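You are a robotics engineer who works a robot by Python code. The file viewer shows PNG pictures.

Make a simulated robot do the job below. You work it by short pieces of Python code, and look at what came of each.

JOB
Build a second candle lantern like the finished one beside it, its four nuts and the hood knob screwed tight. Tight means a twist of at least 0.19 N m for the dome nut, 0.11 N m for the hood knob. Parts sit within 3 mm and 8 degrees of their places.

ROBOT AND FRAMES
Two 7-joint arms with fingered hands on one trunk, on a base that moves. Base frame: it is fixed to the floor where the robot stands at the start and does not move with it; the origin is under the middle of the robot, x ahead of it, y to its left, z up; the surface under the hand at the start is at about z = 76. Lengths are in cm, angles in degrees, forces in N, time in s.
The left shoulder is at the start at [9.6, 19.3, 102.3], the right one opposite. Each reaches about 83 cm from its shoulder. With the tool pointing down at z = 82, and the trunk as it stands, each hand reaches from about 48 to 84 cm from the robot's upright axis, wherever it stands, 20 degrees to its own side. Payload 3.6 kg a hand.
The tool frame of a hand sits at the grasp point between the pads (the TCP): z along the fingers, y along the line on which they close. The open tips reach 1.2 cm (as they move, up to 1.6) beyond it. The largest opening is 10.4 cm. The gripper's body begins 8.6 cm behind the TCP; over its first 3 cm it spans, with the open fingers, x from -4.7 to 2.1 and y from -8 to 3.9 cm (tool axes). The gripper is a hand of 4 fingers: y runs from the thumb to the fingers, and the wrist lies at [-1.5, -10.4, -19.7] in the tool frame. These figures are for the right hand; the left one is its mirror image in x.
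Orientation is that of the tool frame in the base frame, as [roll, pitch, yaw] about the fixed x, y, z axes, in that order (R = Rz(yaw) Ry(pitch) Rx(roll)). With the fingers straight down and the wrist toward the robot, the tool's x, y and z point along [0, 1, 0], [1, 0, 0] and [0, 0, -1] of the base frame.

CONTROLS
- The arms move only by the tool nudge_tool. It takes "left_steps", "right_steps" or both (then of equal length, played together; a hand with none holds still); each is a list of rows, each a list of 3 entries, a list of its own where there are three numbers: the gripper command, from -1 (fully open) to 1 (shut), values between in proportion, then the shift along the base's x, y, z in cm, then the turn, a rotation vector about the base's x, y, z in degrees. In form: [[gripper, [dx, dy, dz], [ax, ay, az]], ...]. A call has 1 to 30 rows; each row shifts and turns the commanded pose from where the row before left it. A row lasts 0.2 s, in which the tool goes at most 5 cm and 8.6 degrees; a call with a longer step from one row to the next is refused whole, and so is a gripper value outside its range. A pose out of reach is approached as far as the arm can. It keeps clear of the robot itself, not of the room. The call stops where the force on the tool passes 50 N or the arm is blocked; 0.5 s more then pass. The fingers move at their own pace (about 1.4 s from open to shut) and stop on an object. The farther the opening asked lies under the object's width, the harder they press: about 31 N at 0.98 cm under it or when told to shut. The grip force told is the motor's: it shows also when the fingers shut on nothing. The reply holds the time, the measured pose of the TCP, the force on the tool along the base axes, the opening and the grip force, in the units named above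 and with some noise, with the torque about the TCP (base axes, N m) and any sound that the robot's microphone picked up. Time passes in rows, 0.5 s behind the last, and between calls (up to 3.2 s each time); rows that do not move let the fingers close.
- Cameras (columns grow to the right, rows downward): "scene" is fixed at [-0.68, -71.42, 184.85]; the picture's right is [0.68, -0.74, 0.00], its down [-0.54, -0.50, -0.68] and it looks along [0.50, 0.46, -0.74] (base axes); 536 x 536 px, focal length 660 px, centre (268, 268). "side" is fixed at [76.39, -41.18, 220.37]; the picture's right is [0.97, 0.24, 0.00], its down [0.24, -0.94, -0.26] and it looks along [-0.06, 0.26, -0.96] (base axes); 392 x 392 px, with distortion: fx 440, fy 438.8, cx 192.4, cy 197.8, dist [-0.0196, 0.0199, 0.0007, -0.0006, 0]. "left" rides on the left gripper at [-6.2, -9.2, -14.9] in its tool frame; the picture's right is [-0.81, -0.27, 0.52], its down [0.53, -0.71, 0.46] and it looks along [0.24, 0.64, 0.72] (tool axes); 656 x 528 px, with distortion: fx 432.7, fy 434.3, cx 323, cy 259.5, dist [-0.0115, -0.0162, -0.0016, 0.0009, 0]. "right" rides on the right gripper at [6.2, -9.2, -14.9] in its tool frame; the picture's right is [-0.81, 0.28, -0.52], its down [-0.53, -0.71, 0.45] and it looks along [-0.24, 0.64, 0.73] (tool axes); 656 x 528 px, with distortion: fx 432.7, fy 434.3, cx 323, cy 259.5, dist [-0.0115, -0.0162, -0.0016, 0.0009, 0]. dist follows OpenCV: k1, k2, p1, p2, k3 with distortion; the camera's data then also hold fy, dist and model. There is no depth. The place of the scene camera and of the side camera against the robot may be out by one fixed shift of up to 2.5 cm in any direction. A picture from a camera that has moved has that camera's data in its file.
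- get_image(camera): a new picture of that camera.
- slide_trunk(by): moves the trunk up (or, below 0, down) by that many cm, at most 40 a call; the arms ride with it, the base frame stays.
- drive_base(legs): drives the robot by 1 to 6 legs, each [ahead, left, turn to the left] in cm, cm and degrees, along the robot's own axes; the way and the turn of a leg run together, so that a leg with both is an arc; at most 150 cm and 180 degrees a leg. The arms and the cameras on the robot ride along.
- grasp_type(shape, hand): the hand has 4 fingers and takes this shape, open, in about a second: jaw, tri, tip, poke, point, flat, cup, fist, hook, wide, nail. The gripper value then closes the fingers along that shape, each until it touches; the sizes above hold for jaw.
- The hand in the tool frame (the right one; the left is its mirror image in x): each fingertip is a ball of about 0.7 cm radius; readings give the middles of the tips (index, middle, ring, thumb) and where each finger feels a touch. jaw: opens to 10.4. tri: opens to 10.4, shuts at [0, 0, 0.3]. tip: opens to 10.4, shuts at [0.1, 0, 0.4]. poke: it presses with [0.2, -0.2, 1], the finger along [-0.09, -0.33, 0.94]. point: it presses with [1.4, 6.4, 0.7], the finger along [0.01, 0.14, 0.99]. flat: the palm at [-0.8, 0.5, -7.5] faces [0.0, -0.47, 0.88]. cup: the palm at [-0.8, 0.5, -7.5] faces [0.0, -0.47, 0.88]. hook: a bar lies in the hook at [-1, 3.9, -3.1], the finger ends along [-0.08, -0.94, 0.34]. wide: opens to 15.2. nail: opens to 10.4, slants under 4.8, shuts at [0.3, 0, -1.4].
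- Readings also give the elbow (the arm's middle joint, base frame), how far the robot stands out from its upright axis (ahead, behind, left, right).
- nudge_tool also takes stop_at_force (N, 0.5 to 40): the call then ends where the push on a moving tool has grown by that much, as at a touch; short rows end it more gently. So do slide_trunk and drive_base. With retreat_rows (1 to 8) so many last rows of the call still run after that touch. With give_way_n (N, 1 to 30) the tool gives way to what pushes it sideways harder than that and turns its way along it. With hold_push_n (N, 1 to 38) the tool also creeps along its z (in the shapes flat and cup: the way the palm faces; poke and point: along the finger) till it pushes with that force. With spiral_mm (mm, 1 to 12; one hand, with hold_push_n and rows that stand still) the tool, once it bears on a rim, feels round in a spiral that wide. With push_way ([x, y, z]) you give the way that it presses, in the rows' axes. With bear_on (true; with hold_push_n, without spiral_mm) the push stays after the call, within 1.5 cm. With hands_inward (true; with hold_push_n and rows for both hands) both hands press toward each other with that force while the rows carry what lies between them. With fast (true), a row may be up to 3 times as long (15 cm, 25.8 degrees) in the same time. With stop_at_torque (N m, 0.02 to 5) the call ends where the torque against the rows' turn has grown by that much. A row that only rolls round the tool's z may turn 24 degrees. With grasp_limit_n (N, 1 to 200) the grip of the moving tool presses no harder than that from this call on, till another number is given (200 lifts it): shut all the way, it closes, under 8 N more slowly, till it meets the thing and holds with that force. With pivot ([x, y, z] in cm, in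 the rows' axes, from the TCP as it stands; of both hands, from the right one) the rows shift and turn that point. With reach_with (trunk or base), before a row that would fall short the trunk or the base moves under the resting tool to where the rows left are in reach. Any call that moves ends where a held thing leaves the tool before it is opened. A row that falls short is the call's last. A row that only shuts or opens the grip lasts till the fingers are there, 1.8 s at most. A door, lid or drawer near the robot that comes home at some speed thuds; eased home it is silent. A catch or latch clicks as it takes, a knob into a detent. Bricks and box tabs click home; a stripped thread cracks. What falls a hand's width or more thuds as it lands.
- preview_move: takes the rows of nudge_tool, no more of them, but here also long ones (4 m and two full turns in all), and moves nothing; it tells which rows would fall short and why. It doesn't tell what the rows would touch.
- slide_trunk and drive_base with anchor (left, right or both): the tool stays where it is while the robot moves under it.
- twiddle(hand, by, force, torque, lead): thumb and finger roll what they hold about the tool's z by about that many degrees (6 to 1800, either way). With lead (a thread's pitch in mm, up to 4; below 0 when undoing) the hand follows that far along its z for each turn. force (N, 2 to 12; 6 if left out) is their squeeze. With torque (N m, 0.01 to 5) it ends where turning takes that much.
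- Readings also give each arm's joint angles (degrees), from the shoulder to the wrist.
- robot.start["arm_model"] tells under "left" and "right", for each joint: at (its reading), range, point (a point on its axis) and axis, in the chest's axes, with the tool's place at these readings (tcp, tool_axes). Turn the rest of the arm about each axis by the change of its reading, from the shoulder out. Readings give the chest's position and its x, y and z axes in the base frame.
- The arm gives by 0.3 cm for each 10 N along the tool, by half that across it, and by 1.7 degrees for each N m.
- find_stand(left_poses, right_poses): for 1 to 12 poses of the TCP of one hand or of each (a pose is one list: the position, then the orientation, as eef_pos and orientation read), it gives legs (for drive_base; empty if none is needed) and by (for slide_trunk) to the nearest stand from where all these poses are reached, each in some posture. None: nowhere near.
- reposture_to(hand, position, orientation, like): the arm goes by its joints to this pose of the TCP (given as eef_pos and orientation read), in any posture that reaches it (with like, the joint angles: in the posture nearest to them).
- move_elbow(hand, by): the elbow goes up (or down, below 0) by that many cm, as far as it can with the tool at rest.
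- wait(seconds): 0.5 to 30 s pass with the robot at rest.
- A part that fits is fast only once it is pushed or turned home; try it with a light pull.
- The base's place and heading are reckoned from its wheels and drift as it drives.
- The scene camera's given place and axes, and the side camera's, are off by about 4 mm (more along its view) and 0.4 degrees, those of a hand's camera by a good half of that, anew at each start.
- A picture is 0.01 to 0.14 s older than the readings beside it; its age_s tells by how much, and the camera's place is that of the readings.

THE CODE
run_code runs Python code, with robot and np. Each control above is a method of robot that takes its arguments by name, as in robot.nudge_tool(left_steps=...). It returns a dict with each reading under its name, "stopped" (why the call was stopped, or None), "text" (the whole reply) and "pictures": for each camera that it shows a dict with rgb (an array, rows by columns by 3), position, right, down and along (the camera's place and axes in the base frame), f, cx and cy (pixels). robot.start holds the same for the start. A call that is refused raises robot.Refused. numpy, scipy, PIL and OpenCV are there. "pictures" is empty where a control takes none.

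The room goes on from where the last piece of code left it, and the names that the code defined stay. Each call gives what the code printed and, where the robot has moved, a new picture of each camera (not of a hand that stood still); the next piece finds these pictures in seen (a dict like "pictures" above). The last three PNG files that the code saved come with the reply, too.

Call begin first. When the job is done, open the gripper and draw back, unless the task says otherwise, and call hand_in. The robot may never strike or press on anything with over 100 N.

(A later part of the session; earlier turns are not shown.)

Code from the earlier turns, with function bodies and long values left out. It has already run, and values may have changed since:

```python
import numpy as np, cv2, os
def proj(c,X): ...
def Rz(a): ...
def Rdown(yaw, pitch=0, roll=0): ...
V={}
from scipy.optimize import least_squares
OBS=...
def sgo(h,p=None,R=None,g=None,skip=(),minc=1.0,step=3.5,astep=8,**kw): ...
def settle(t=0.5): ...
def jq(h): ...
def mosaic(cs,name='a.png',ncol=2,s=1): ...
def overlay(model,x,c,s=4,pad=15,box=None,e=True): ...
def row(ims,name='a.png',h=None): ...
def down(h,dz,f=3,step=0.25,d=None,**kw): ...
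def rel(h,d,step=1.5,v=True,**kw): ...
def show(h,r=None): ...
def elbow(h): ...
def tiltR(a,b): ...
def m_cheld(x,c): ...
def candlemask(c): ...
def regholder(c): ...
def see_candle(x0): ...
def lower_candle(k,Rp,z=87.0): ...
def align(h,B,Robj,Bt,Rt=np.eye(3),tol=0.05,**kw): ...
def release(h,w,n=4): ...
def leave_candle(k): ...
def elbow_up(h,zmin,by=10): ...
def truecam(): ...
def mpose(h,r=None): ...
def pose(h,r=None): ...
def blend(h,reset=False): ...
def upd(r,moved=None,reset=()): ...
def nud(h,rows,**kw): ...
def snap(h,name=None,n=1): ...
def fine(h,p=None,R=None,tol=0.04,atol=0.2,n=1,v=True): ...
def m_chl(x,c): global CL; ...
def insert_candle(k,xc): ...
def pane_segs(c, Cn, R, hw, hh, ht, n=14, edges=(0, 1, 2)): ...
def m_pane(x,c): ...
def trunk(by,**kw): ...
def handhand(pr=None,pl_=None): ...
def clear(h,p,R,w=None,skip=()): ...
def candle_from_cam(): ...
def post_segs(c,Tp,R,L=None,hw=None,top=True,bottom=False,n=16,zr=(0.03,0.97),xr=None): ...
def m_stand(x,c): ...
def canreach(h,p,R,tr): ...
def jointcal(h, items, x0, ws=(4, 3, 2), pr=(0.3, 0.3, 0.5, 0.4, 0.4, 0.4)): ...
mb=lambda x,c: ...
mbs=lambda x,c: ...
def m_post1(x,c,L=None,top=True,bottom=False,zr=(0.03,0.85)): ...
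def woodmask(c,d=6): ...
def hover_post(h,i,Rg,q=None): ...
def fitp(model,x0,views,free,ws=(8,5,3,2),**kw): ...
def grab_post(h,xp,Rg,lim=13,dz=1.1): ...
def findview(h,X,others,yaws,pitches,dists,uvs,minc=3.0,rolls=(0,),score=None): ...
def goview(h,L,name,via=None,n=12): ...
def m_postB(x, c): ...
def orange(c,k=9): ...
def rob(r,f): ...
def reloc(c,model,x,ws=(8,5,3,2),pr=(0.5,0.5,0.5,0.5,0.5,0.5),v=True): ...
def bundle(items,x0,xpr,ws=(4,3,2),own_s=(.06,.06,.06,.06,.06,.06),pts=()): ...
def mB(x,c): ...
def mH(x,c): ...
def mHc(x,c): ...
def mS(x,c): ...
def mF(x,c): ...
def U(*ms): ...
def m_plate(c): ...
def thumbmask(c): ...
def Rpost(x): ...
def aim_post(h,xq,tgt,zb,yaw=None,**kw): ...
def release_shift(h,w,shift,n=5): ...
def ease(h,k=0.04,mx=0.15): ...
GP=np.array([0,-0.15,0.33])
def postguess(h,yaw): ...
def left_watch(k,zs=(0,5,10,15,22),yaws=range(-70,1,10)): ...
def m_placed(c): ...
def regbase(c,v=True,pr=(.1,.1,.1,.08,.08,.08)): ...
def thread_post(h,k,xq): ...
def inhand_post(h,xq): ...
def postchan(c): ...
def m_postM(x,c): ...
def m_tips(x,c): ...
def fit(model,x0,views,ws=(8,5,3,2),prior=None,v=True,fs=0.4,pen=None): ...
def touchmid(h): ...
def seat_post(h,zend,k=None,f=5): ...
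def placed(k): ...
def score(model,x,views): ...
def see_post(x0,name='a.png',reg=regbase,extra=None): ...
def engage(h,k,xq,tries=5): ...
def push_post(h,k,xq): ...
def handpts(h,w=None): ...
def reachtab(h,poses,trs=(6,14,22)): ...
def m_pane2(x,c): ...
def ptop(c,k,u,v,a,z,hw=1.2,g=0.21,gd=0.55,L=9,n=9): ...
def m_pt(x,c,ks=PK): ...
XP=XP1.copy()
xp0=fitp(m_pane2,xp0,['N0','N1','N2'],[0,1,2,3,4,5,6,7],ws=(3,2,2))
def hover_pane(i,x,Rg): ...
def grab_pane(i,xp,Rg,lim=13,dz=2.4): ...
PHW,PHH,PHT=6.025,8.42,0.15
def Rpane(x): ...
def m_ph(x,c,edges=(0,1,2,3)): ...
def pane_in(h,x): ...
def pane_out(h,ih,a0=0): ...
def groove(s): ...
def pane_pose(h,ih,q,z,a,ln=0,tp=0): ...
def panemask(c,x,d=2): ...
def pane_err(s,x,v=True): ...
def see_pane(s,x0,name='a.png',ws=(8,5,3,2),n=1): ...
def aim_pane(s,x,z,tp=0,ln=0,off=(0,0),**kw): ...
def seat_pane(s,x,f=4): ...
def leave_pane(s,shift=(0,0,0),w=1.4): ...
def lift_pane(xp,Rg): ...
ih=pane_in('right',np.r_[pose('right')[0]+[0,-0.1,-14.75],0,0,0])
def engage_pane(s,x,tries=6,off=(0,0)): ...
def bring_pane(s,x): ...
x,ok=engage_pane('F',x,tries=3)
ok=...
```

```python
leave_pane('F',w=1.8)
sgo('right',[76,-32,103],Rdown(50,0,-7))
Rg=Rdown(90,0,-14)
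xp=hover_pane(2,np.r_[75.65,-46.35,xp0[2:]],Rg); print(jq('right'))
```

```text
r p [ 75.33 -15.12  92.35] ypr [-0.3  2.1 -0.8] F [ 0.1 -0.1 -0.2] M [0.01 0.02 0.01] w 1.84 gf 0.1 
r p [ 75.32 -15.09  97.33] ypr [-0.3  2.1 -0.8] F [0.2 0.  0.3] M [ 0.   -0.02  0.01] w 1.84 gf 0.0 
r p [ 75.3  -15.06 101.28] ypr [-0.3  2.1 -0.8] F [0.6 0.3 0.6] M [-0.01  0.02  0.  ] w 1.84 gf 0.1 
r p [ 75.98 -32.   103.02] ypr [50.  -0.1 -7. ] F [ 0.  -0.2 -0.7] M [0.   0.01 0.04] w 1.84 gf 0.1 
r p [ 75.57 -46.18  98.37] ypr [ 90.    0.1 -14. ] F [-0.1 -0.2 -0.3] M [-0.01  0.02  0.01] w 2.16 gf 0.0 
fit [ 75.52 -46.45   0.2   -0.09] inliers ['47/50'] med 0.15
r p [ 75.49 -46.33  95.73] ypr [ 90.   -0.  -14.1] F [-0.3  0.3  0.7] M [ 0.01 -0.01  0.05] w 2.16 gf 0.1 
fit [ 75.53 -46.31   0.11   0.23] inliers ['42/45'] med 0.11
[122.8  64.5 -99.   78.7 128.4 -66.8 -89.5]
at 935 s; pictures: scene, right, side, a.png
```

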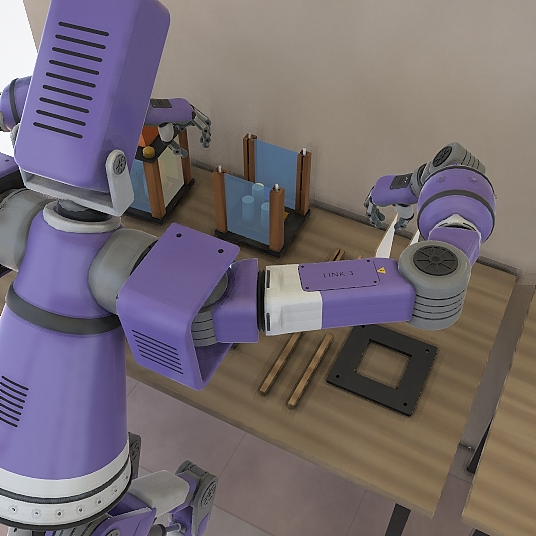

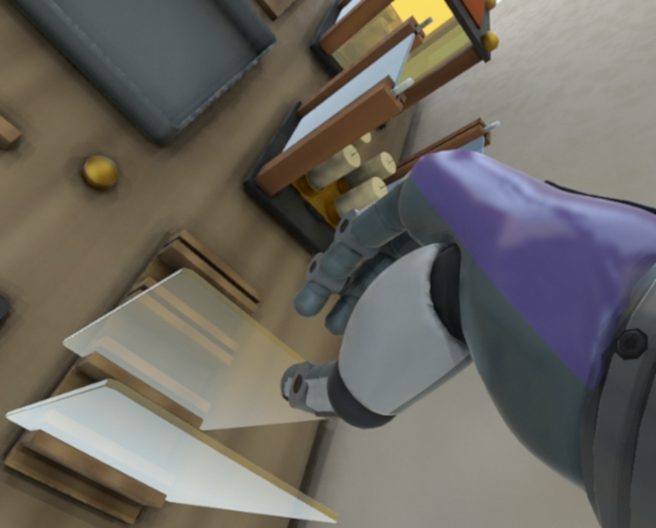

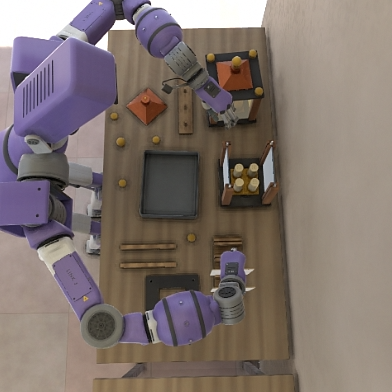

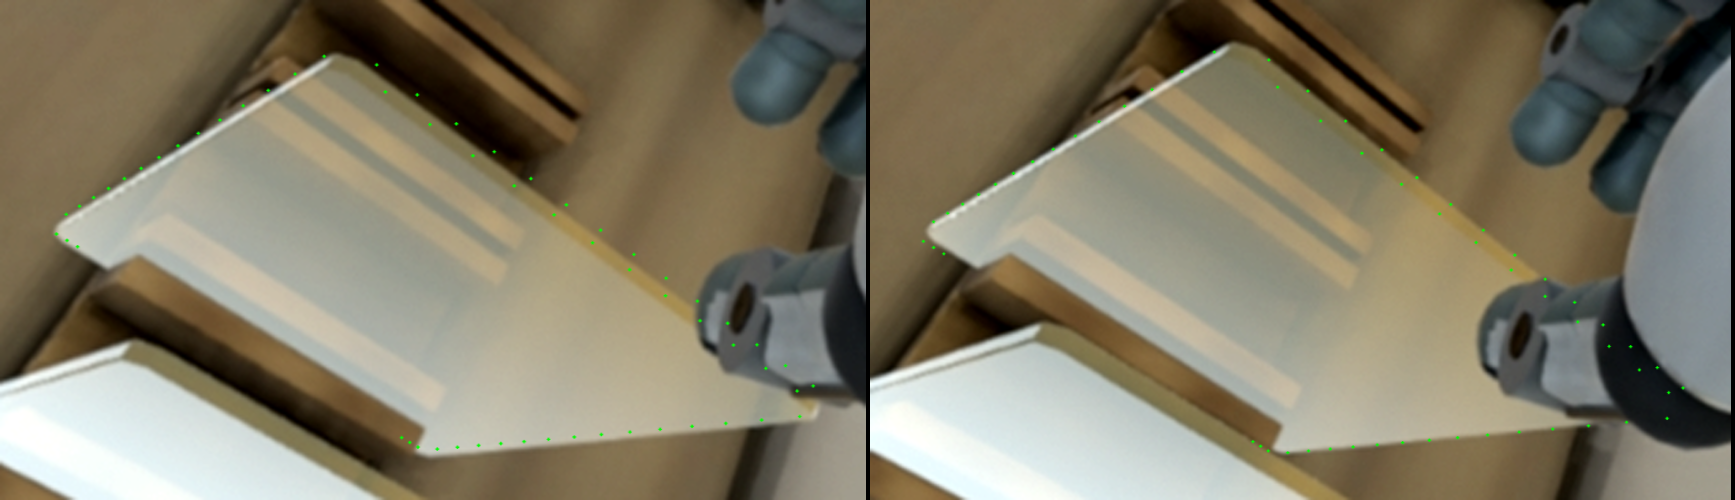

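```python
def watch_side(s,Rg,yaws=range(-90,21,10),pitches=(0,10,20,30),dists=(22,25,28,31)):
    q,a,_=groove(s); e=np.abs(Rz(a)[:2,0])*6.2+0.5
    oth=[(np.r_[q,z],Rg) for z in(113,107,100,92)]
    OBS['tmp']=(q[0]-e[0],q[0]+e[0],q[1]-e[1]-6,q[1]+e[1],76,116)
    L=findview('left',np.r_[q,95],oth,yaws,pitches,dists,[(470,230),(500,250)],minc=3); OBS.pop('tmp')
    return goview('left',L,'Q3',n=40)
watch_side('L',Rg)
sgo('right',np.r_[xp[:2],95.4]-Rg@GP,Rg,step=1.5,skip=('pane2',),minc=0.3); thumbmask(snap('right','C1',2)); xp=fitp(m_pane2,xp,['C1'],[0,1,4,5],ws=(5,3,2),prior=[1,1,3,1])
if grab_pane(2,xp,Rg,lim=15):
    ih=pane_in('right',np.r_[xp[0],xp[1],xp[2]-16.85+4,xp[4],0,0])
    sgo('right',pose('right')[0]+[0,6,6],Rg,step=1.5)
    sgo('right',pose('right')[0]+[0,2,11.2],Rg,step=1.5); settle(0.8); print(jq('right'))
    thumbmask(snap('right','C0',2)); x=fitp(m_ph,pane_out('right',ih),['C0'],[0,1,2,3,4,5],ws=(14,8,5,3,2),prior=[2,2,2,5,5,5])
    row([overlay(m_ph,x,'C0',2,20)],'b.png')
```

```text
l p [73.96  1.05 98.8 ] ypr [-10.   30.1  -0. ] F [-0.4 -0.5 -0.4] M [0.01 0.02 0.03] w 3.28 gf 0.1 
(-10, 30, 0, 28, (470, 230), 3.2, 4.0) [ 85.6  63.4 -66.6 134.1  14.7 -62.1  70.5] [ 41.54  31.12 108.94]
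r p [ 75.44 -46.15  95.73] ypr [ 90.   -0.  -14.1] F [-0.6  0.8  0. ] M [0.03 0.01 0.03] w 2.16 gf 0.1 
fit [ 75.62 -46.34  -0.22   0.56] inliers ['44/45'] med 0.19
r p [ 75.55 -46.19  91.71] ypr [ 90.   -0.  -14.1] F [-0.8 -0.6  0.5] M [ 0.02 -0.01  0.  ] w 2.16 gf 0.1 
r p [ 75.55 -46.19  91.71] ypr [ 90.   -0.  -14.1] F [-0.1  0.2 -0. ] M [ 0.05  0.07 -0.02] w 0.0 gf 15.1 touch [[0.92, 0.04, 0.55], [-0.94, -0.01, 0.3], None, [0.03, -0.32, 0.28]]
r p [ 75.58 -46.22  95.71] ypr [ 90.   -0.1 -14.1] F [-0.2 -0.  -1.1] M [-0.   -0.01 -0.01] w 0.0 gf 15.3 touch [[0.88, -0.14, 0.43], [-1.07, 0.04, 0.32], None, [0.01, -0.25, 0.32]]
r p [ 75.59 -40.18 101.71] ypr [ 90.   -0.1 -14. ] F [ 0.1 -0.7 -0.9] M [ 0.02 -0.03 -0.04] w 0.0 gf 15.2 touch [[1.04, -0.17, 0.37], [-0.98, 0.09, 0.33], None, [-0.03, -0.45, 0.31]]
r p [ 75.58 -38.19 112.95] ypr [ 90.    0.  -13.9] F [-0.9  0.2 -0.2] M [-0.01  0.    0.  ] w 0.0 gf 15.2 touch [[0.98, -0.26, 0.43], [-1.03, 0.24, 0.27], None, [0.14, -0.37, 0.3]]
[144.   55.  -97.7  79.5 130.3 -78.  -68.4]
fit [ 77.05 -37.23  94.62  -3.88  -4.49   0.34] inliers ['35/44'] med 0.18
at 950 s; pictures: scene, right, left, side, b.png
```

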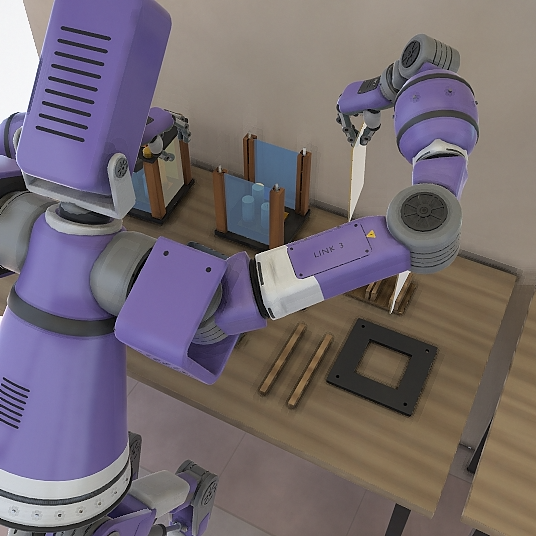

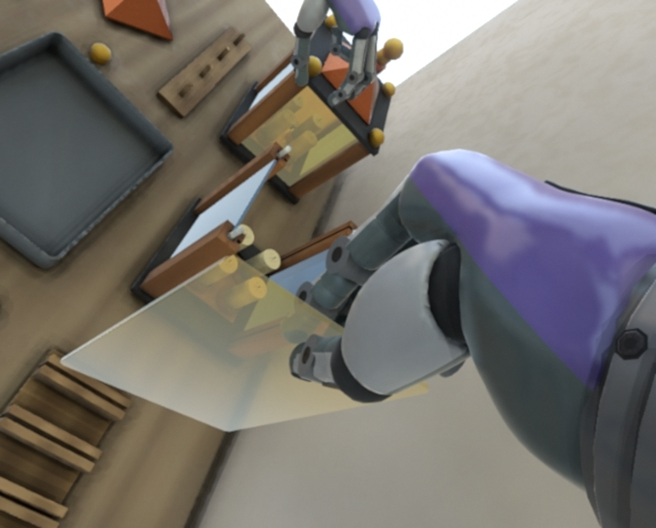

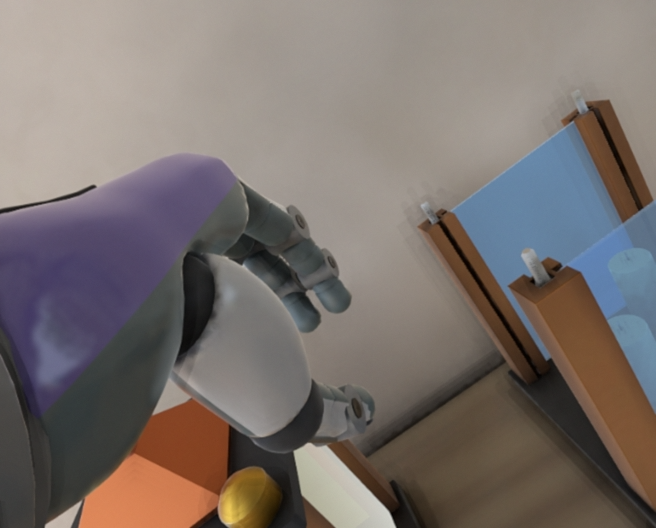

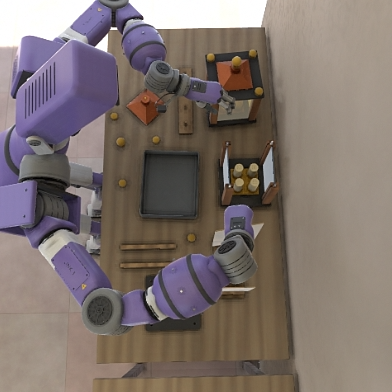

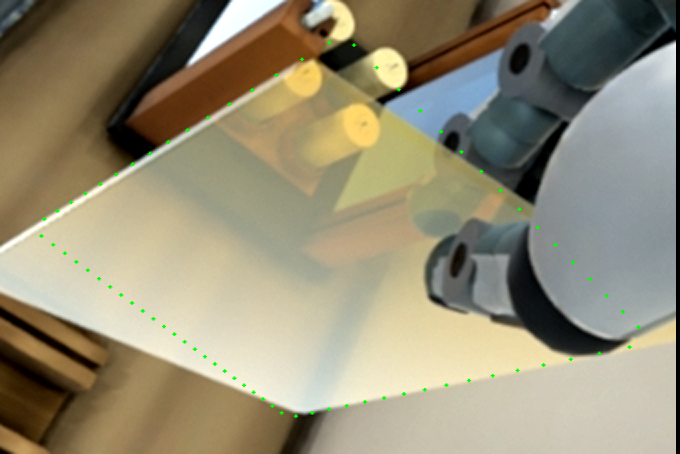

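```python
def pane_pnp(c,uvs,x0):
    def res(x):
        R=Rpane(x); Q=x[:3]+np.array([[-PHW,0,0],[PHW,0,0],[PHW,0,2*PHH],[-PHW,0,2*PHH]])@R.T
        return (proj(c,Q)-np.array(uvs)).ravel()
    s=least_squares(res,x0); print(s.x.round(2),s.fun.round(1)); return s.x
x=pane_pnp(V['C0'],[(62,361),(230,431),(428,388),(232,255)],pane_out('right',ih))
for t in range(3):
    thumbmask(snap('right','C0',2)); x=fitp(m_ph,x,['C0'],[0,1,2,3,4,5],ws=(5,3,2),prior=[2,2,2,5,5,5]); settle(1.0); show('right')
row([overlay(m_ph,x,'C0',2,20)],'b.png')
```

```text
[ 75.91 -39.12  97.6    7.85  -3.94   0.32] [ 1.4  0.5 -2.3 -0.3  1.1 -0.2 -0.4  0. ]
fit [ 75.62 -39.25  97.95   8.45  -3.25   0.6 ] inliers ['53/53'] med 0.04
r p [ 75.59 -38.21 112.96] ypr [ 90.    0.1 -13.9] F [-0.1  0.3 -1.4] M [ 0.    0.01 -0.01] w 0.0 gf 15.1 touch [[0.92, -0.2, 0.43], [-1.0, 0.07, 0.33], None, [0.11, -0.31, 0.25]]
fit [ 75.61 -39.23  97.95   8.39  -3.16   0.64] inliers ['53/53'] med 0.05
r p [ 75.59 -38.21 112.96] ypr [ 90.    0.1 -13.9] F [-0.1  0.3 -1.4] M [ 0.03 -0.02  0.  ] w 0.0 gf 15.3 touch [[0.88, -0.2, 0.46], [-0.95, 0.15, 0.24], None, [0.1, -0.32, 0.33]]
fit [ 75.6  -39.22  97.95   8.4   -3.13   0.64] inliers ['53/53'] med 0.05
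r p [ 75.59 -38.21 112.96] ypr [ 90.    0.1 -13.9] F [-0.  -0.  -1.9] M [-0.04 -0.02 -0.05] w 0.0 gf 15.2 touch [[0.93, -0.18, 0.38], [-1.01, 0.08, 0.26], None, [0.15, -0.26, 0.27]]
at 953 s; pictures: scene, side, b.png
```

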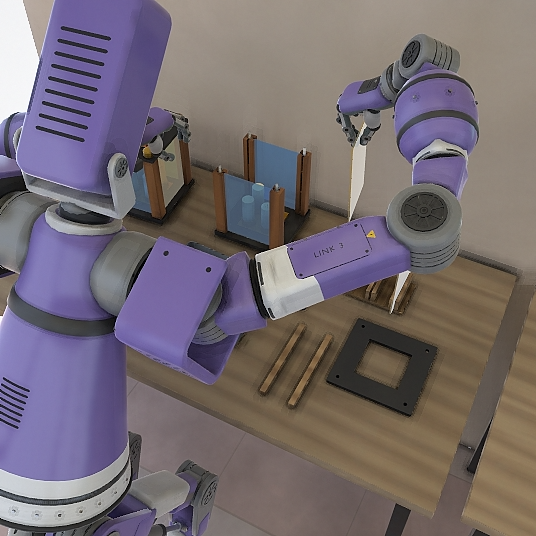

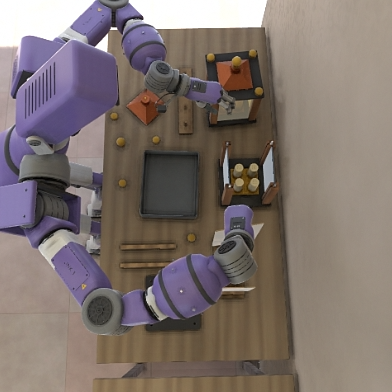

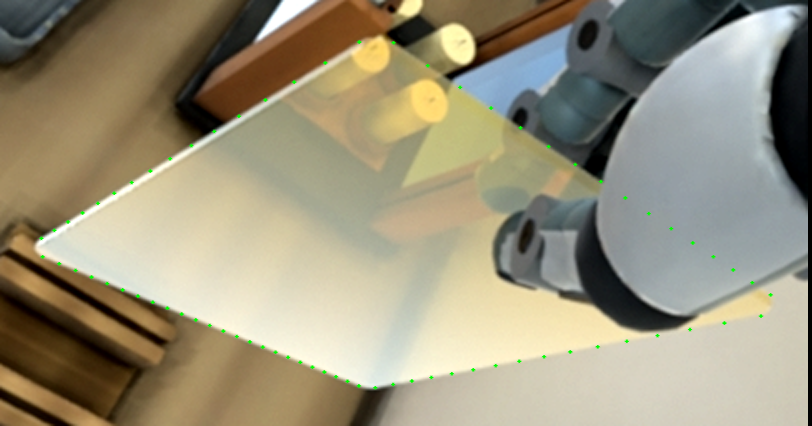

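```python
ih=pane_in('right',x)
sgo('right',*pane_pose('right',ih,(82.3,-26),98.2,0.3),step=1.5,astep=3); settle(0.8)
thumbmask(snap('right','C0',2)); x=fitp(m_ph,pane_out('right',ih),['C0'],[0,1,2,3,4,5],ws=(8,5,3,2),prior=[2,2,2,5,5,5])
x=bring_pane('L',x); mosaic(['C2','Q3'],'b.png')
```

```text
r p [ 82.25 -25.8  113.25] ypr [ 81.9   3.3 -13.9] F [ 0.   0.5 -1.5] M [0.02 0.   0.01] w 0.0 gf 15.1 touch [[0.76, 0.01, 0.43], [-0.9, 0.08, 0.18], None, [0.1, -0.31, 0.27]]
fit [ 82.16 -26.14  98.28  -4.1   -0.7   -0.12] inliers ['54/54'] med 0.05
r p [ 82.36  -8.3  112.58] ypr [ 86.3   4.  -13.8] F [ 0.5  0.5 -1.7] M [-0.02 -0.03 -0.01] w 0.0 gf 15.1 touch [[0.9, -0.15, 0.35], [-0.94, 0.27, 0.19], None, [0.13, -0.35, 0.32]]
[138.6  14.  -97.6  60.9 126.4 -57.7 -47.5] [ 57.03 -38.6  126.89]
fit [82.25 -8.78 97.46  2.84 -1.2   0.63] inliers ['52/53', '48/48'] med 0.09
reg 49 105 right only [-0.53 -0.02]
FL [-0.02 -0.55  2.99] BL [-0.03 -0.02  2.86] (along, across, height)
fit [82.16 -8.59 97.09  0.74 -0.17  0.14] inliers ['51/53', '46/49'] med 0.22
reg 53 102 right only [-0.05 -0.05]
FL [-0.12 -0.14  2.57] BL [-0.12 -0.06  2.54] (along, across, height)
fit [82.27 -8.53 94.94  0.27 -0.21  0.22] inliers ['47/48', '52/54'] med 0.21
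reg 50 87 right only [ 0.06 -0.02]
FL [-0.01 -0.03  0.43] BL [-0.01 -0.04  0.38] (along, across, height)
at 963 s; pictures: scene, right, side, a.png, b.png
```

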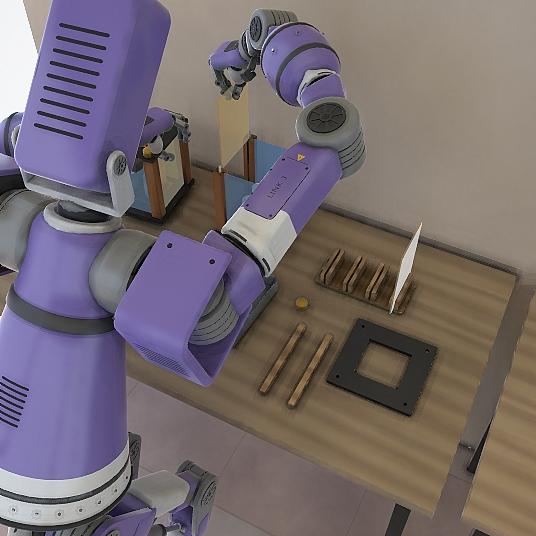

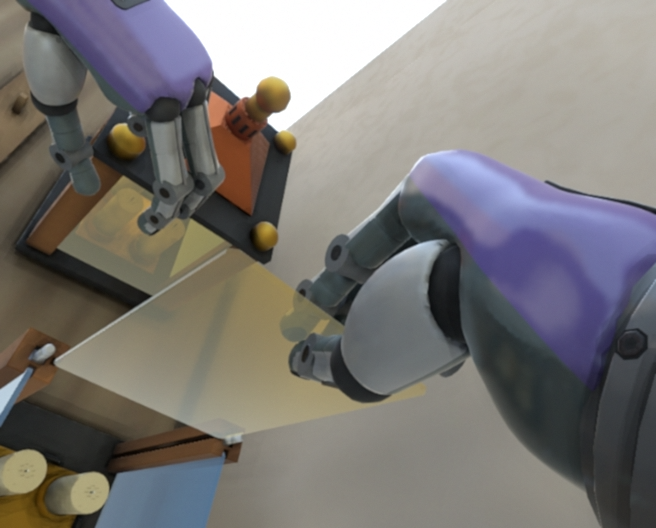

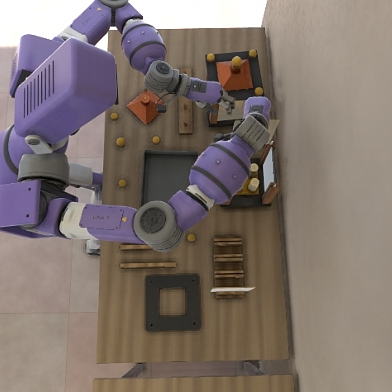

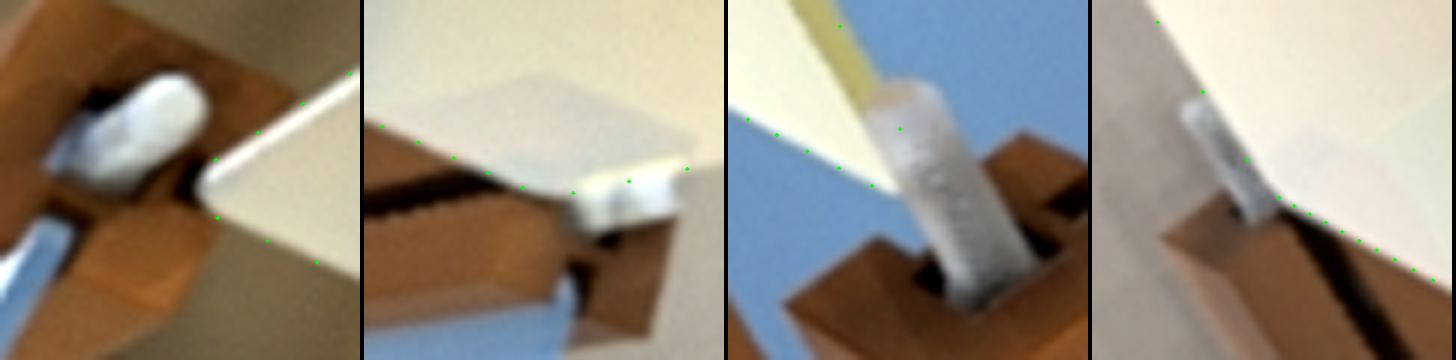

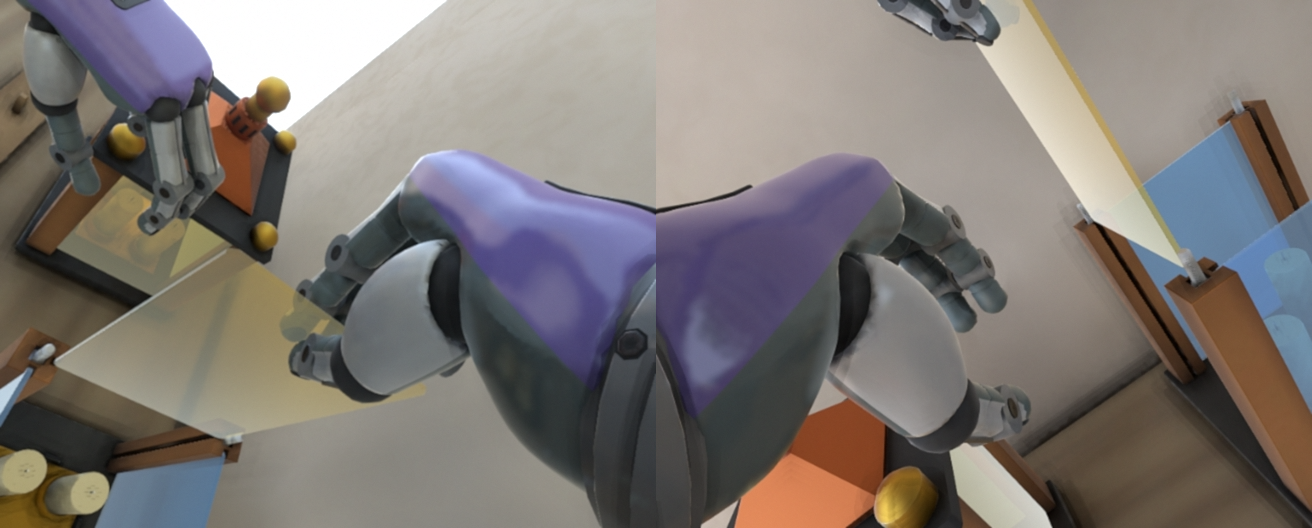

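```python
def aim_pane(s,x,z,tp=0,ln=0,off=(0,0),gain=1.0):
    q,a,_=groove(s); q=q+(Rz(a)@np.r_[off,0])[:2]; ih=pane_in('right',x)
    t=np.array(x)+gain*(np.r_[q,z,a,ln,tp]-x); t[2]=z
    if gain<1: t[4]=x[4] if abs(x[4])<0.8 else t[4]; t[5]=x[5] if abs(x[5])<0.5 else t[5]
    p,R=pane_pose('right',ih,t[:2],t[2],t[3],t[4],t[5])
    fine('right',p,R,tol=0.02,atol=0.1,v=False); return pane_out('right',ih)
def engage_pane(s,x,tries=6,off=(0,0)):
    h='right'
    for t in range(tries):
        for it in range(6):
            x=see_pane(s,x,None,ws=(5,3,2)); e=pane_err(s,x,False)-np.r_[off,0]
            if np.abs(e[:,1]).max()<0.05+0.005*it and abs(e[:,0].mean())<0.08 and 0.06<e[:,2].min()<0.5: break
            if e[:,2].min()<0.06:
                ih=pane_in(h,x); rel(h,[0,0,0.3-e[:,2].min()],v=False); x=pane_out(h,ih)
            else: x=aim_pane(s,x,94.8,off=off,gain=0.6)
        ih=pane_in(h,x); rel(h,[0,0,-e[:,2].max()-0.3],0.2,v=False); x=see_pane(s,pane_out(h,ih),ws=(5,3,2)); e=pane_err(s,x,False)
        if e[:,2].max()<-0.14:
            ih=pane_in(h,x); r=down(h,0.6,2.5,0.12); x=see_pane(s,pane_out(h,ih),ws=(5,3,2)); e=pane_err(s,x,False)
            if e[:,2].max()<-0.45: return x,True
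        ih=pane_in(h,x); rel(h,[0,0,0.3-e[:,2].min()],v=False); x=pane_out(h,ih)
    return x,False
x,ok=engage_pane('L',x,tries=3); print(ok)
if ok:
    p,R=pose('right'); print([clear('right',p-[0,0,d],R) for d in(5,10,16)])
    ok,zend=seat_pane('L',x); print(ok,clear('right',*pose('right')))
```

```text
fit [82.27 -8.53 94.94  0.27 -0.2   0.22] inliers ['47/48', '52/54'] med 0.19
reg 48 91 right only [ 0.06 -0.01]
FL [-0.01 -0.03  0.43] BL [-0.01 -0.04  0.38] (along, across, height)
fit [83.3  -7.95 92.68 -2.41 -3.26 -1.67] inliers ['47/49', '24/47'] med 0.2
reg 45 75 right only [0.79 0.23]
FL [ 1.03  0.82 -2.03] BL [ 1.02  0.26 -1.68] (along, across, height)
   >> stopped in row 3 (right hand): the force on the tool changed by as much as was asked; 
r p [ 82.23  -8.15 109.34] ypr [ 83.6   5.3 -14.5] F [-1.2 -0.8 -0.1] M [-0.01 -0.01  0.01] w 0.0 gf 15.1 touch [[0.95, -0.02, 0.41], [-1.05, 0.05, 0.24], None, [0.11, -0.28, 0.31]]
fit [83.41 -7.75 92.16 -2.14 -4.3  -1.4 ] inliers ['49/53', '17/31'] med 0.17
reg 47 66 right only [0.98 0.46]
FL [ 1.15  0.98 -2.53] BL [ 1.14  0.48 -2.23] (along, across, height)
True
[(5.9, 'hand'), (4.4, 'hand'), (3.8, 'BL')]
zend 94.68453093037738
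   >> stopped in row 4 (right hand): the force on the tool changed by as much as was asked; 
r p [ 82.15  -8.38 109.27] ypr [ 83.6   5.3 -14.5] F [-0.7  0.2  2. ] M [-0.02  0.01 -0.02] w 0.0 gf 15.3 touch [[0.94, -0.03, 0.39], [-0.97, 0.09, 0.33], None, [0.1, -0.31, 0.31]]
False (8.1, 'hand')
at 967 s; pictures: scene, right, side, a.png
```

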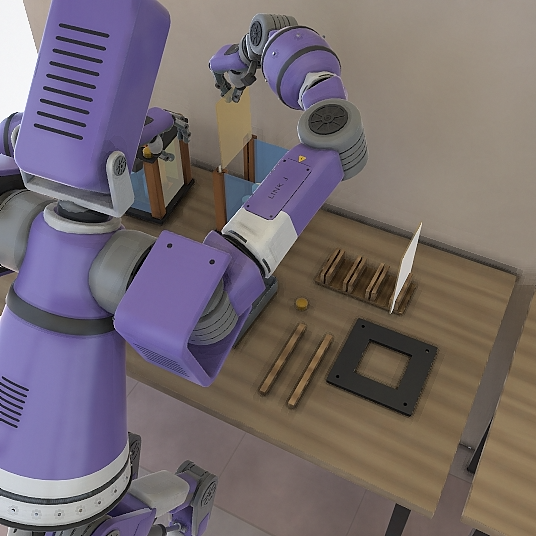

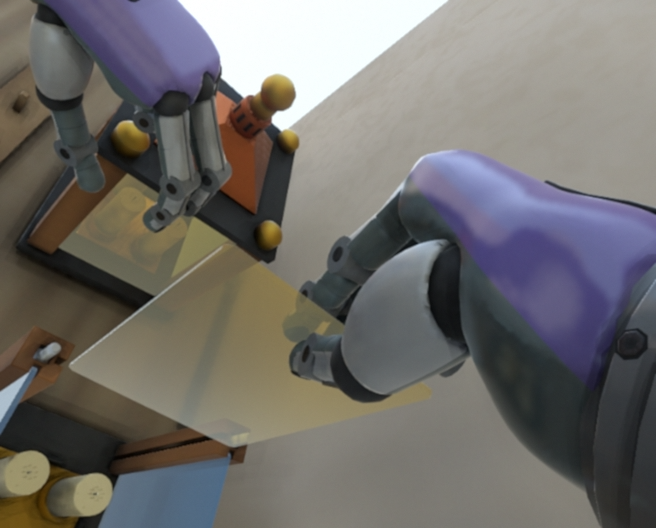

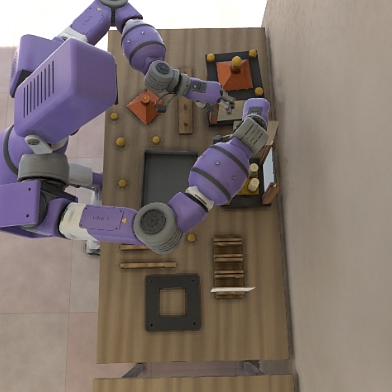

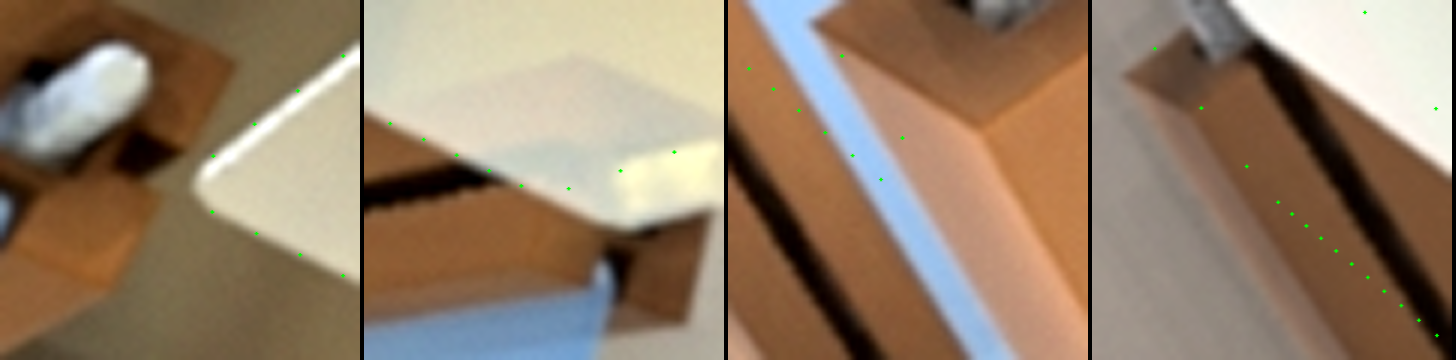

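```python
c=thumbmask(snap('right','C0',2)); x=pane_pnp(c,[(69,366),(236,447),(430,398),(231,244)],np.r_[82.3,-8.5,94.3,0,0,0])
x=fitp(m_ph,x,['C0'],[0,1,2,3,4,5],ws=(4,3,2),prior=[2,2,2,5,5,5]); pane_err('L',x); ih=pane_in('right',x)
r=down('right',3.5,3,0.3,d=[0,0,1]); settle(1.0); x=pane_out('right',ih)
def grip_in_pane(x):
    p,R=pose('right'); return Rpane(x).T@(p+R@GP-np.array(x[:3]))
def fit_pane_r(c,x0,gp=None,spread=(0,-3,3)):
    x0=np.array(x0,float); gp=grip_in_pane(x0) if gp is None else gp; p,R=pose('right'); g=p+R@GP
    pen=lambda y:(grip_in_pane(y)-gp)/np.array([0.25,0.15,0.25])
    def start(d):
        y=x0.copy(); y[3:]+=d; y[:3]=g-Rpane(y)@gp; return y
    best=None
    for d in [(0,0,0)]+[np.array(e)*s for s in(3,6) for e in((1,0,0),(-1,0,0),(0,1,0),(0,-1,0),(0,0,1),(0,0,-1),(0,1,1),(0,-1,1),(0,1,-1),(0,-1,-1))]:
        y=fitp(m_ph,start(d),[c],[0,1,2,3,4,5],ws=(10,5,3),prior=[2,2,2,6,6,6],pen=pen,v=False); sc=score(m_ph,y,[c])
        if best is None or sc>best[0]: best=(sc,y)
        if sc>=46: break
    y=fitp(m_ph,best[1],[c],[0,1,2,3,4,5],ws=(3,2),prior=[2,2,2,6,6,6],pen=lambda y:pen(y)*0.5,v=False); print('right fit',y.round(2),'score',score(m_ph,y,[c]),'grip',grip_in_pane(y).round(2)); return y
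c=thumbmask(snap('right','C0',2)); x=fit_pane_r(c,x); row([overlay(m_ph,x,'C0',2,20)],'b.png'); pane_err('L',x)
```

```text
[83.3  -8.42 93.94 -3.8  -0.22 -3.24] [ 2.5 -0.2 -4.4  0.5  2.3 -1.3 -1.   0.9]
fit [82.99 -8.48 94.26 -2.68  0.16 -2.82] inliers ['50/54'] med 0.11
FL [ 0.73  0.32 -0.57] BL [ 0.7  -0.31  0.02] (along, across, height)
r p [ 82.26  -8.32 112.79] ypr [ 83.6   5.3 -14.5] F [-0.8 -0.1 -1.6] M [0.01 0.01 0.02] w 0.0 gf 15.3 touch [[0.75, -0.06, 0.39], [-0.84, 0.1, 0.29], None, [0.02, -0.14, 0.32]]
right fit [82.71 -8.53 97.72 -2.59 -0.4  -1.49] score 53 grip [ 0.04 -0.01 14.73]
FL [0.45 0.26 3.03] BL [ 0.43 -0.35  3.35] (along, across, height)
at 971 s; pictures: scene, right, side, b.png
```

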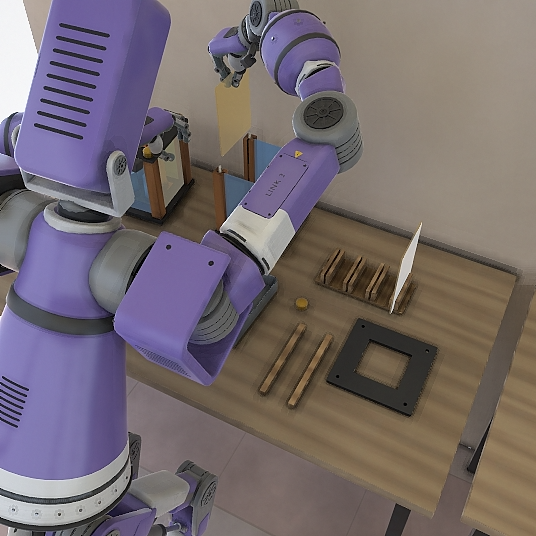

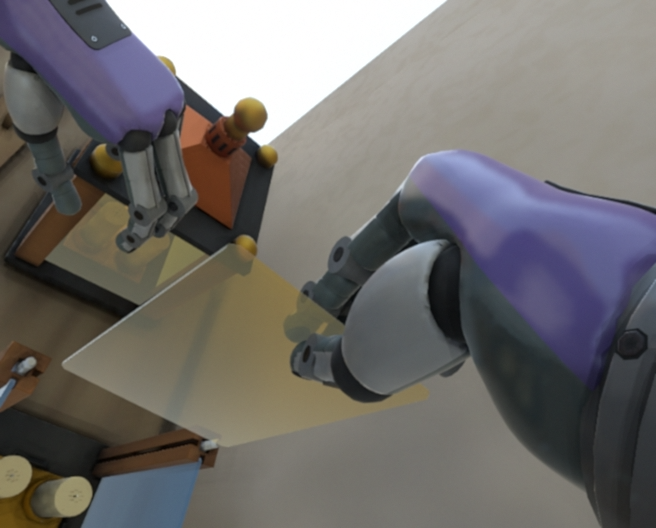

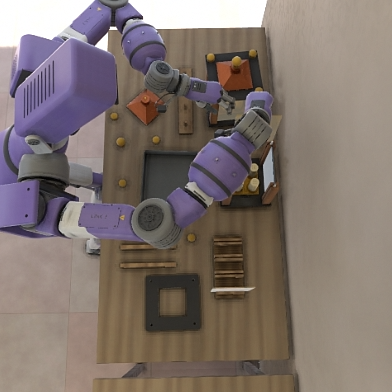

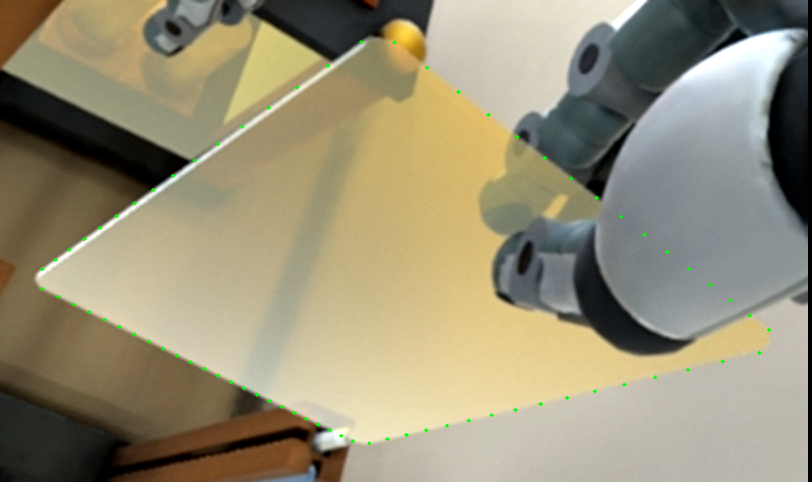

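```python
def refit_posts(x,names=('C2','Q3'),pr=(.06,.06,1.5)):
    global XP
    for n in names: thumbmask(V[n]); V[n]['mask']|=panemask(V[n],x) if x is not None else False
    X=XP.copy()
    for it in range(3):
        for n in names: reloc(V[n],lambda y,cc:m_pt(X,cc),0,ws=(3,2),pr=(.07,.07,.07,.06,.06,.06),v=False)
        X=fitp(m_pt,X if it else XP,list(names),list(range(12)),ws=(3,2),prior=list(pr)*4,v=False)
    print((X-XP)[:12].reshape(4,3).round(2)); return X
GOOD={'ok':True}
def see_pane(s,x0,name='a.png',ws=None,n=1):
    b=snap('left','Q3',n); a=snap('right','C2',n)
    for c in(a,b): thumbmask(c)
    x=fit_pane_r(a,x0); gp=grip_in_pane(x); pen=lambda y:(grip_in_pane(y)-gp)/0.3
    for c in(a,b):
        hm=c['mask'].copy(); c['mask']=hm|panemask(c,x)
        reloc(c,lambda y,cc:m_pt(XP,cc),0,ws=(3,2,2),pr=(.07,.07,.07,.06,.06,.06),v=False); c['mask']=hm
    x1=fitp(m_ph,x,[a],[0,1,2,3,4,5],ws=(3,2),prior=[2,2,2,5,5,5],v=False,pen=pen)
    x=fitp(m_ph,x1,[a,b],[0,1,2,3,4,5],ws=(4,2,2),prior=[2,2,2,5,5,5],pen=pen,v=False); sa,sb=score(m_ph,x,[a]),score(m_ph,x,[b]); GOOD['ok']=sa>=36 and sb>=28
    print('   scores',sa,sb,'reg',a['nreg'],b['nreg'],'right only',pane_err(s,x1,False)[:,1].round(2),'ang',x[3:].round(1)); pane_err(s,x)
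    if name:
        ims=[]
        for c in(a,b):
            for sg in(-1,1):
                uv=proj(c,x[:3]+sg*PHW*Rpane(x)[:,0])[0]; 
                if 0<uv[0]<656 and 0<uv[1]<528:
                    ims.append(overlay(lambda y,cc:m_ph(y,cc),x,c,6,box=[int(max(0,uv[0]-30)),int(max(0,uv[1]-30)),int(uv[0]+30),int(uv[1]+30)]))
        row(ims,name)
    return x
x=aim_pane('L',x,97.6); settle(0.8); x=see_pane('L',x,n=3)
Xn=refit_posts(x)
row([overlay(lambda y,c:m_pt(y,c,('FL','BL')),Xn,'C2',4,box=[0,320,260,500]),overlay(lambda y,c:m_pt(y,c,('FL','BL')),Xn,'Q3',4,box=[400,190,656,380])],'b.png')
```

```text
right fit [82.46 -8.44 97.59 -1.17  0.   -0.62] score 52 grip [ 0.02 -0.05 14.73]
   scores 48 48 reg 53 102 right only [ 0.15 -0.16] ang [-1.  -0.2 -0.5]
FL [0.2  0.12 2.96] BL [ 0.2  -0.16  3.07] (along, across, height)
[[-0.05  0.05  0.93]
 [ 0.    0.    0.  ]
 [ 0.06  0.01  0.62]
 [ 0.04 -0.07 -1.2 ]]
at 973 s; pictures: scene, side, a.png
```

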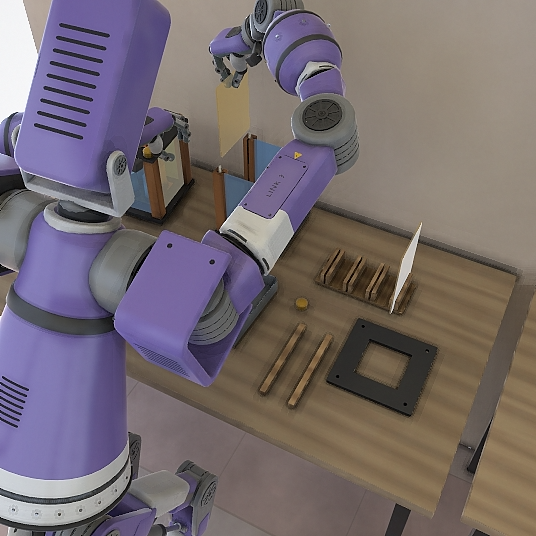

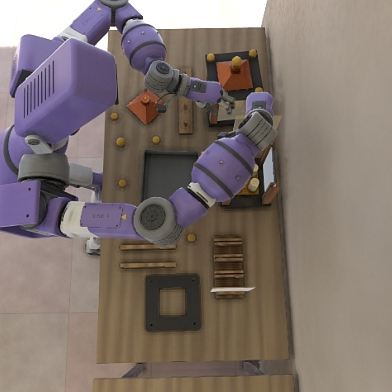

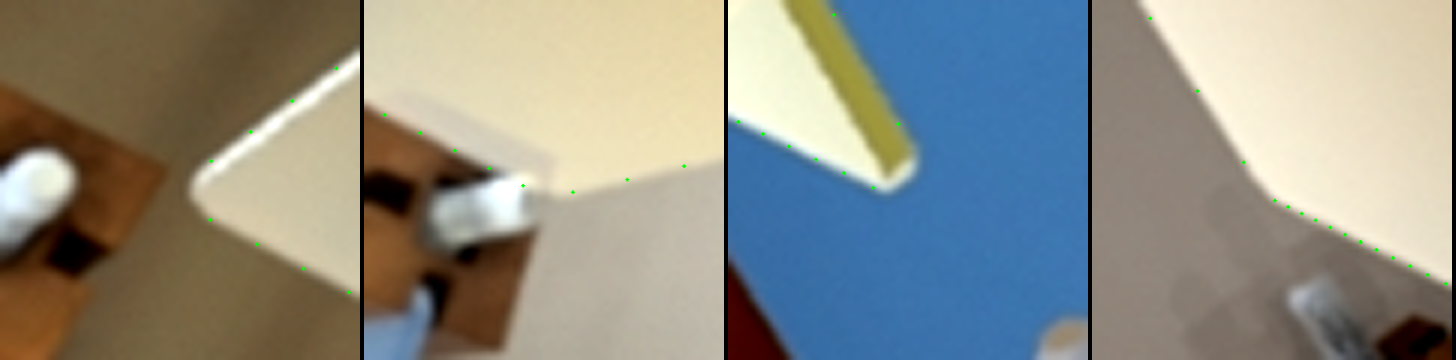

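```python
XP=Xn
def engage_pane(s,x,tries=6,off=(0,0)):
    h='right'
    for t in range(tries):
        for it in range(7):
            x=see_pane(s,x,None); e=pane_err(s,x,False)-np.r_[off,0]
            if not GOOD['ok']: return x,False
            if np.abs(e[:,1]).max()<0.035+0.005*it and abs(e[:,0].mean())<0.08 and 0.04<e[:,2].min()<0.4 and abs(e[0,2]-e[1,2])<0.15: break
            if e[:,2].min()<0.04:
                ih=pane_in(h,x); rel(h,[0,0,0.3-e[:,2].min()],v=False); x=pane_out(h,ih)
            else: x=aim_pane(s,x,94.75,off=off,gain=0.6); settle(0.5)
        ih=pane_in(h,x); rel(h,[0,0,-e[:,2].max()-0.25],0.15,v=False); x=see_pane(s,pane_out(h,ih)); e=pane_err(s,x,False)
        if not GOOD['ok']: return x,False
        if e[:,2].max()<-0.12 and np.abs(e[:,:2]).max()<0.2:
            ih=pane_in(h,x); r=down(h,0.6,2.5,0.12); x=see_pane(s,pane_out(h,ih)); e=pane_err(s,x,False)
            if e[:,2].max()<-0.45 and np.abs(e[:,:2]).max()<0.22 and not r['stopped']: return x,True
            return x,False
        ih=pane_in(h,x); rel(h,[0,0,0.3-e[:,2].min()],v=False); x=pane_out(h,ih)
    return x,False
x=aim_pane('L',x,97.0); settle(0.5); x=see_pane('L',x); e=pane_err('L',x,False)
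assert np.abs(e[:,0]).max()<0.22
x=aim_pane('L',x,94.9); settle(0.8)
x,ok=engage_pane('L',x,tries=2); print(ok)
```

```text
right fit [82.51 -8.39 97.03 -0.8   0.46 -0.65] score 52 grip [-0.04 -0.01 14.71]
   scores 48 49 reg 72 107 right only [ 0.06 -0.09] ang [-0.7 -0.  -0.5]
FL [0.1  0.05 2.4 ] BL [ 0.1  -0.09  2.49] (along, across, height)
right fit [82.35 -8.34 94.94 -0.23  0.37 -0.23] score 52 grip [-0.02 -0.04 14.69]
   scores 43 50 reg 67 101 right only [-0.03 -0.08] ang [-0.1 -0.2  0. ]
FL [-0.07 -0.05  0.37] BL [-0.07 -0.08  0.37] (along, across, height)
right fit [82.41 -8.48 94.76  0.56 -0.18 -0.33] score 52 grip [-0.02  0.   14.7 ]
   scores 48 53 reg 61 97 right only [-0.32 -0.18] ang [ 0.6 -0.7 -0.1]
FL [-0.02 -0.27  0.24] BL [-0.03 -0.13  0.26] (along, across, height)
right fit [82.35 -8.42 94.73  1.07 -0.39 -0.15] score 52 grip [-0.   0.  14.7]
   scores 43 52 reg 60 95 right only [-0.2   0.03] ang [ 1.3 -0.8  0. ]
FL [-0.01 -0.25  0.22] BL [-0.02  0.04  0.21] (along, across, height)
right fit [82.38 -8.39 94.72  0.45  0.   -0.13] score 51 grip [-0.01 -0.01 14.71]
   scores 43 53 reg 62 95 right only [-0.13 -0.03] ang [ 0.7 -0.3 -0. ]
FL [ 0.08 -0.15  0.13] BL [ 0.08 -0.    0.13] (along, across, height)
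right fit [82.32 -8.36 94.78  0.04  0.06 -0.14] score 52 grip [-0.01  0.   14.71]
   scores 47 51 reg 67 96 right only [-0.    0.01] ang [ 0.2 -0.2 -0. ]
FL [-0.   -0.03  0.22] BL [-0.    0.02  0.23] (along, across, height)
right fit [82.3  -8.31 94.34 -0.37  0.17 -0.13] score 51 grip [-0.02 -0.01 14.68]
   scores 47 52 reg 64 97 right only [0.09 0.01] ang [-0.2 -0.2  0.1]
FL [-0.03  0.05 -0.16] BL [-0.03  0.02 -0.17] (along, across, height)
r p [ 82.15  -8.26 108.78] ypr [ 86.1   6.3 -12. ] F [ 0.1 -0.1 -1.1] M [-0.01 -0.01  0.  ] w 0.0 gf 14.9 touch [[0.97, -0.13, 0.37], [-1.08, 0.1, 0.27], None, [0.0, -0.28, 0.33]]
right fit [82.25 -8.35 93.73 -0.14  0.09 -0.13] score 52 grip [-0.01 -0.   14.71]
   scores 47 48 reg 63 95 right only [0.07 0.05] ang [ 0.  -0.2  0. ]
FL [-0.1   0.05 -0.85] BL [-0.1   0.06 -0.85] (along, across, height)
True
at 983 s; pictures: scene, right, side, a.png
```

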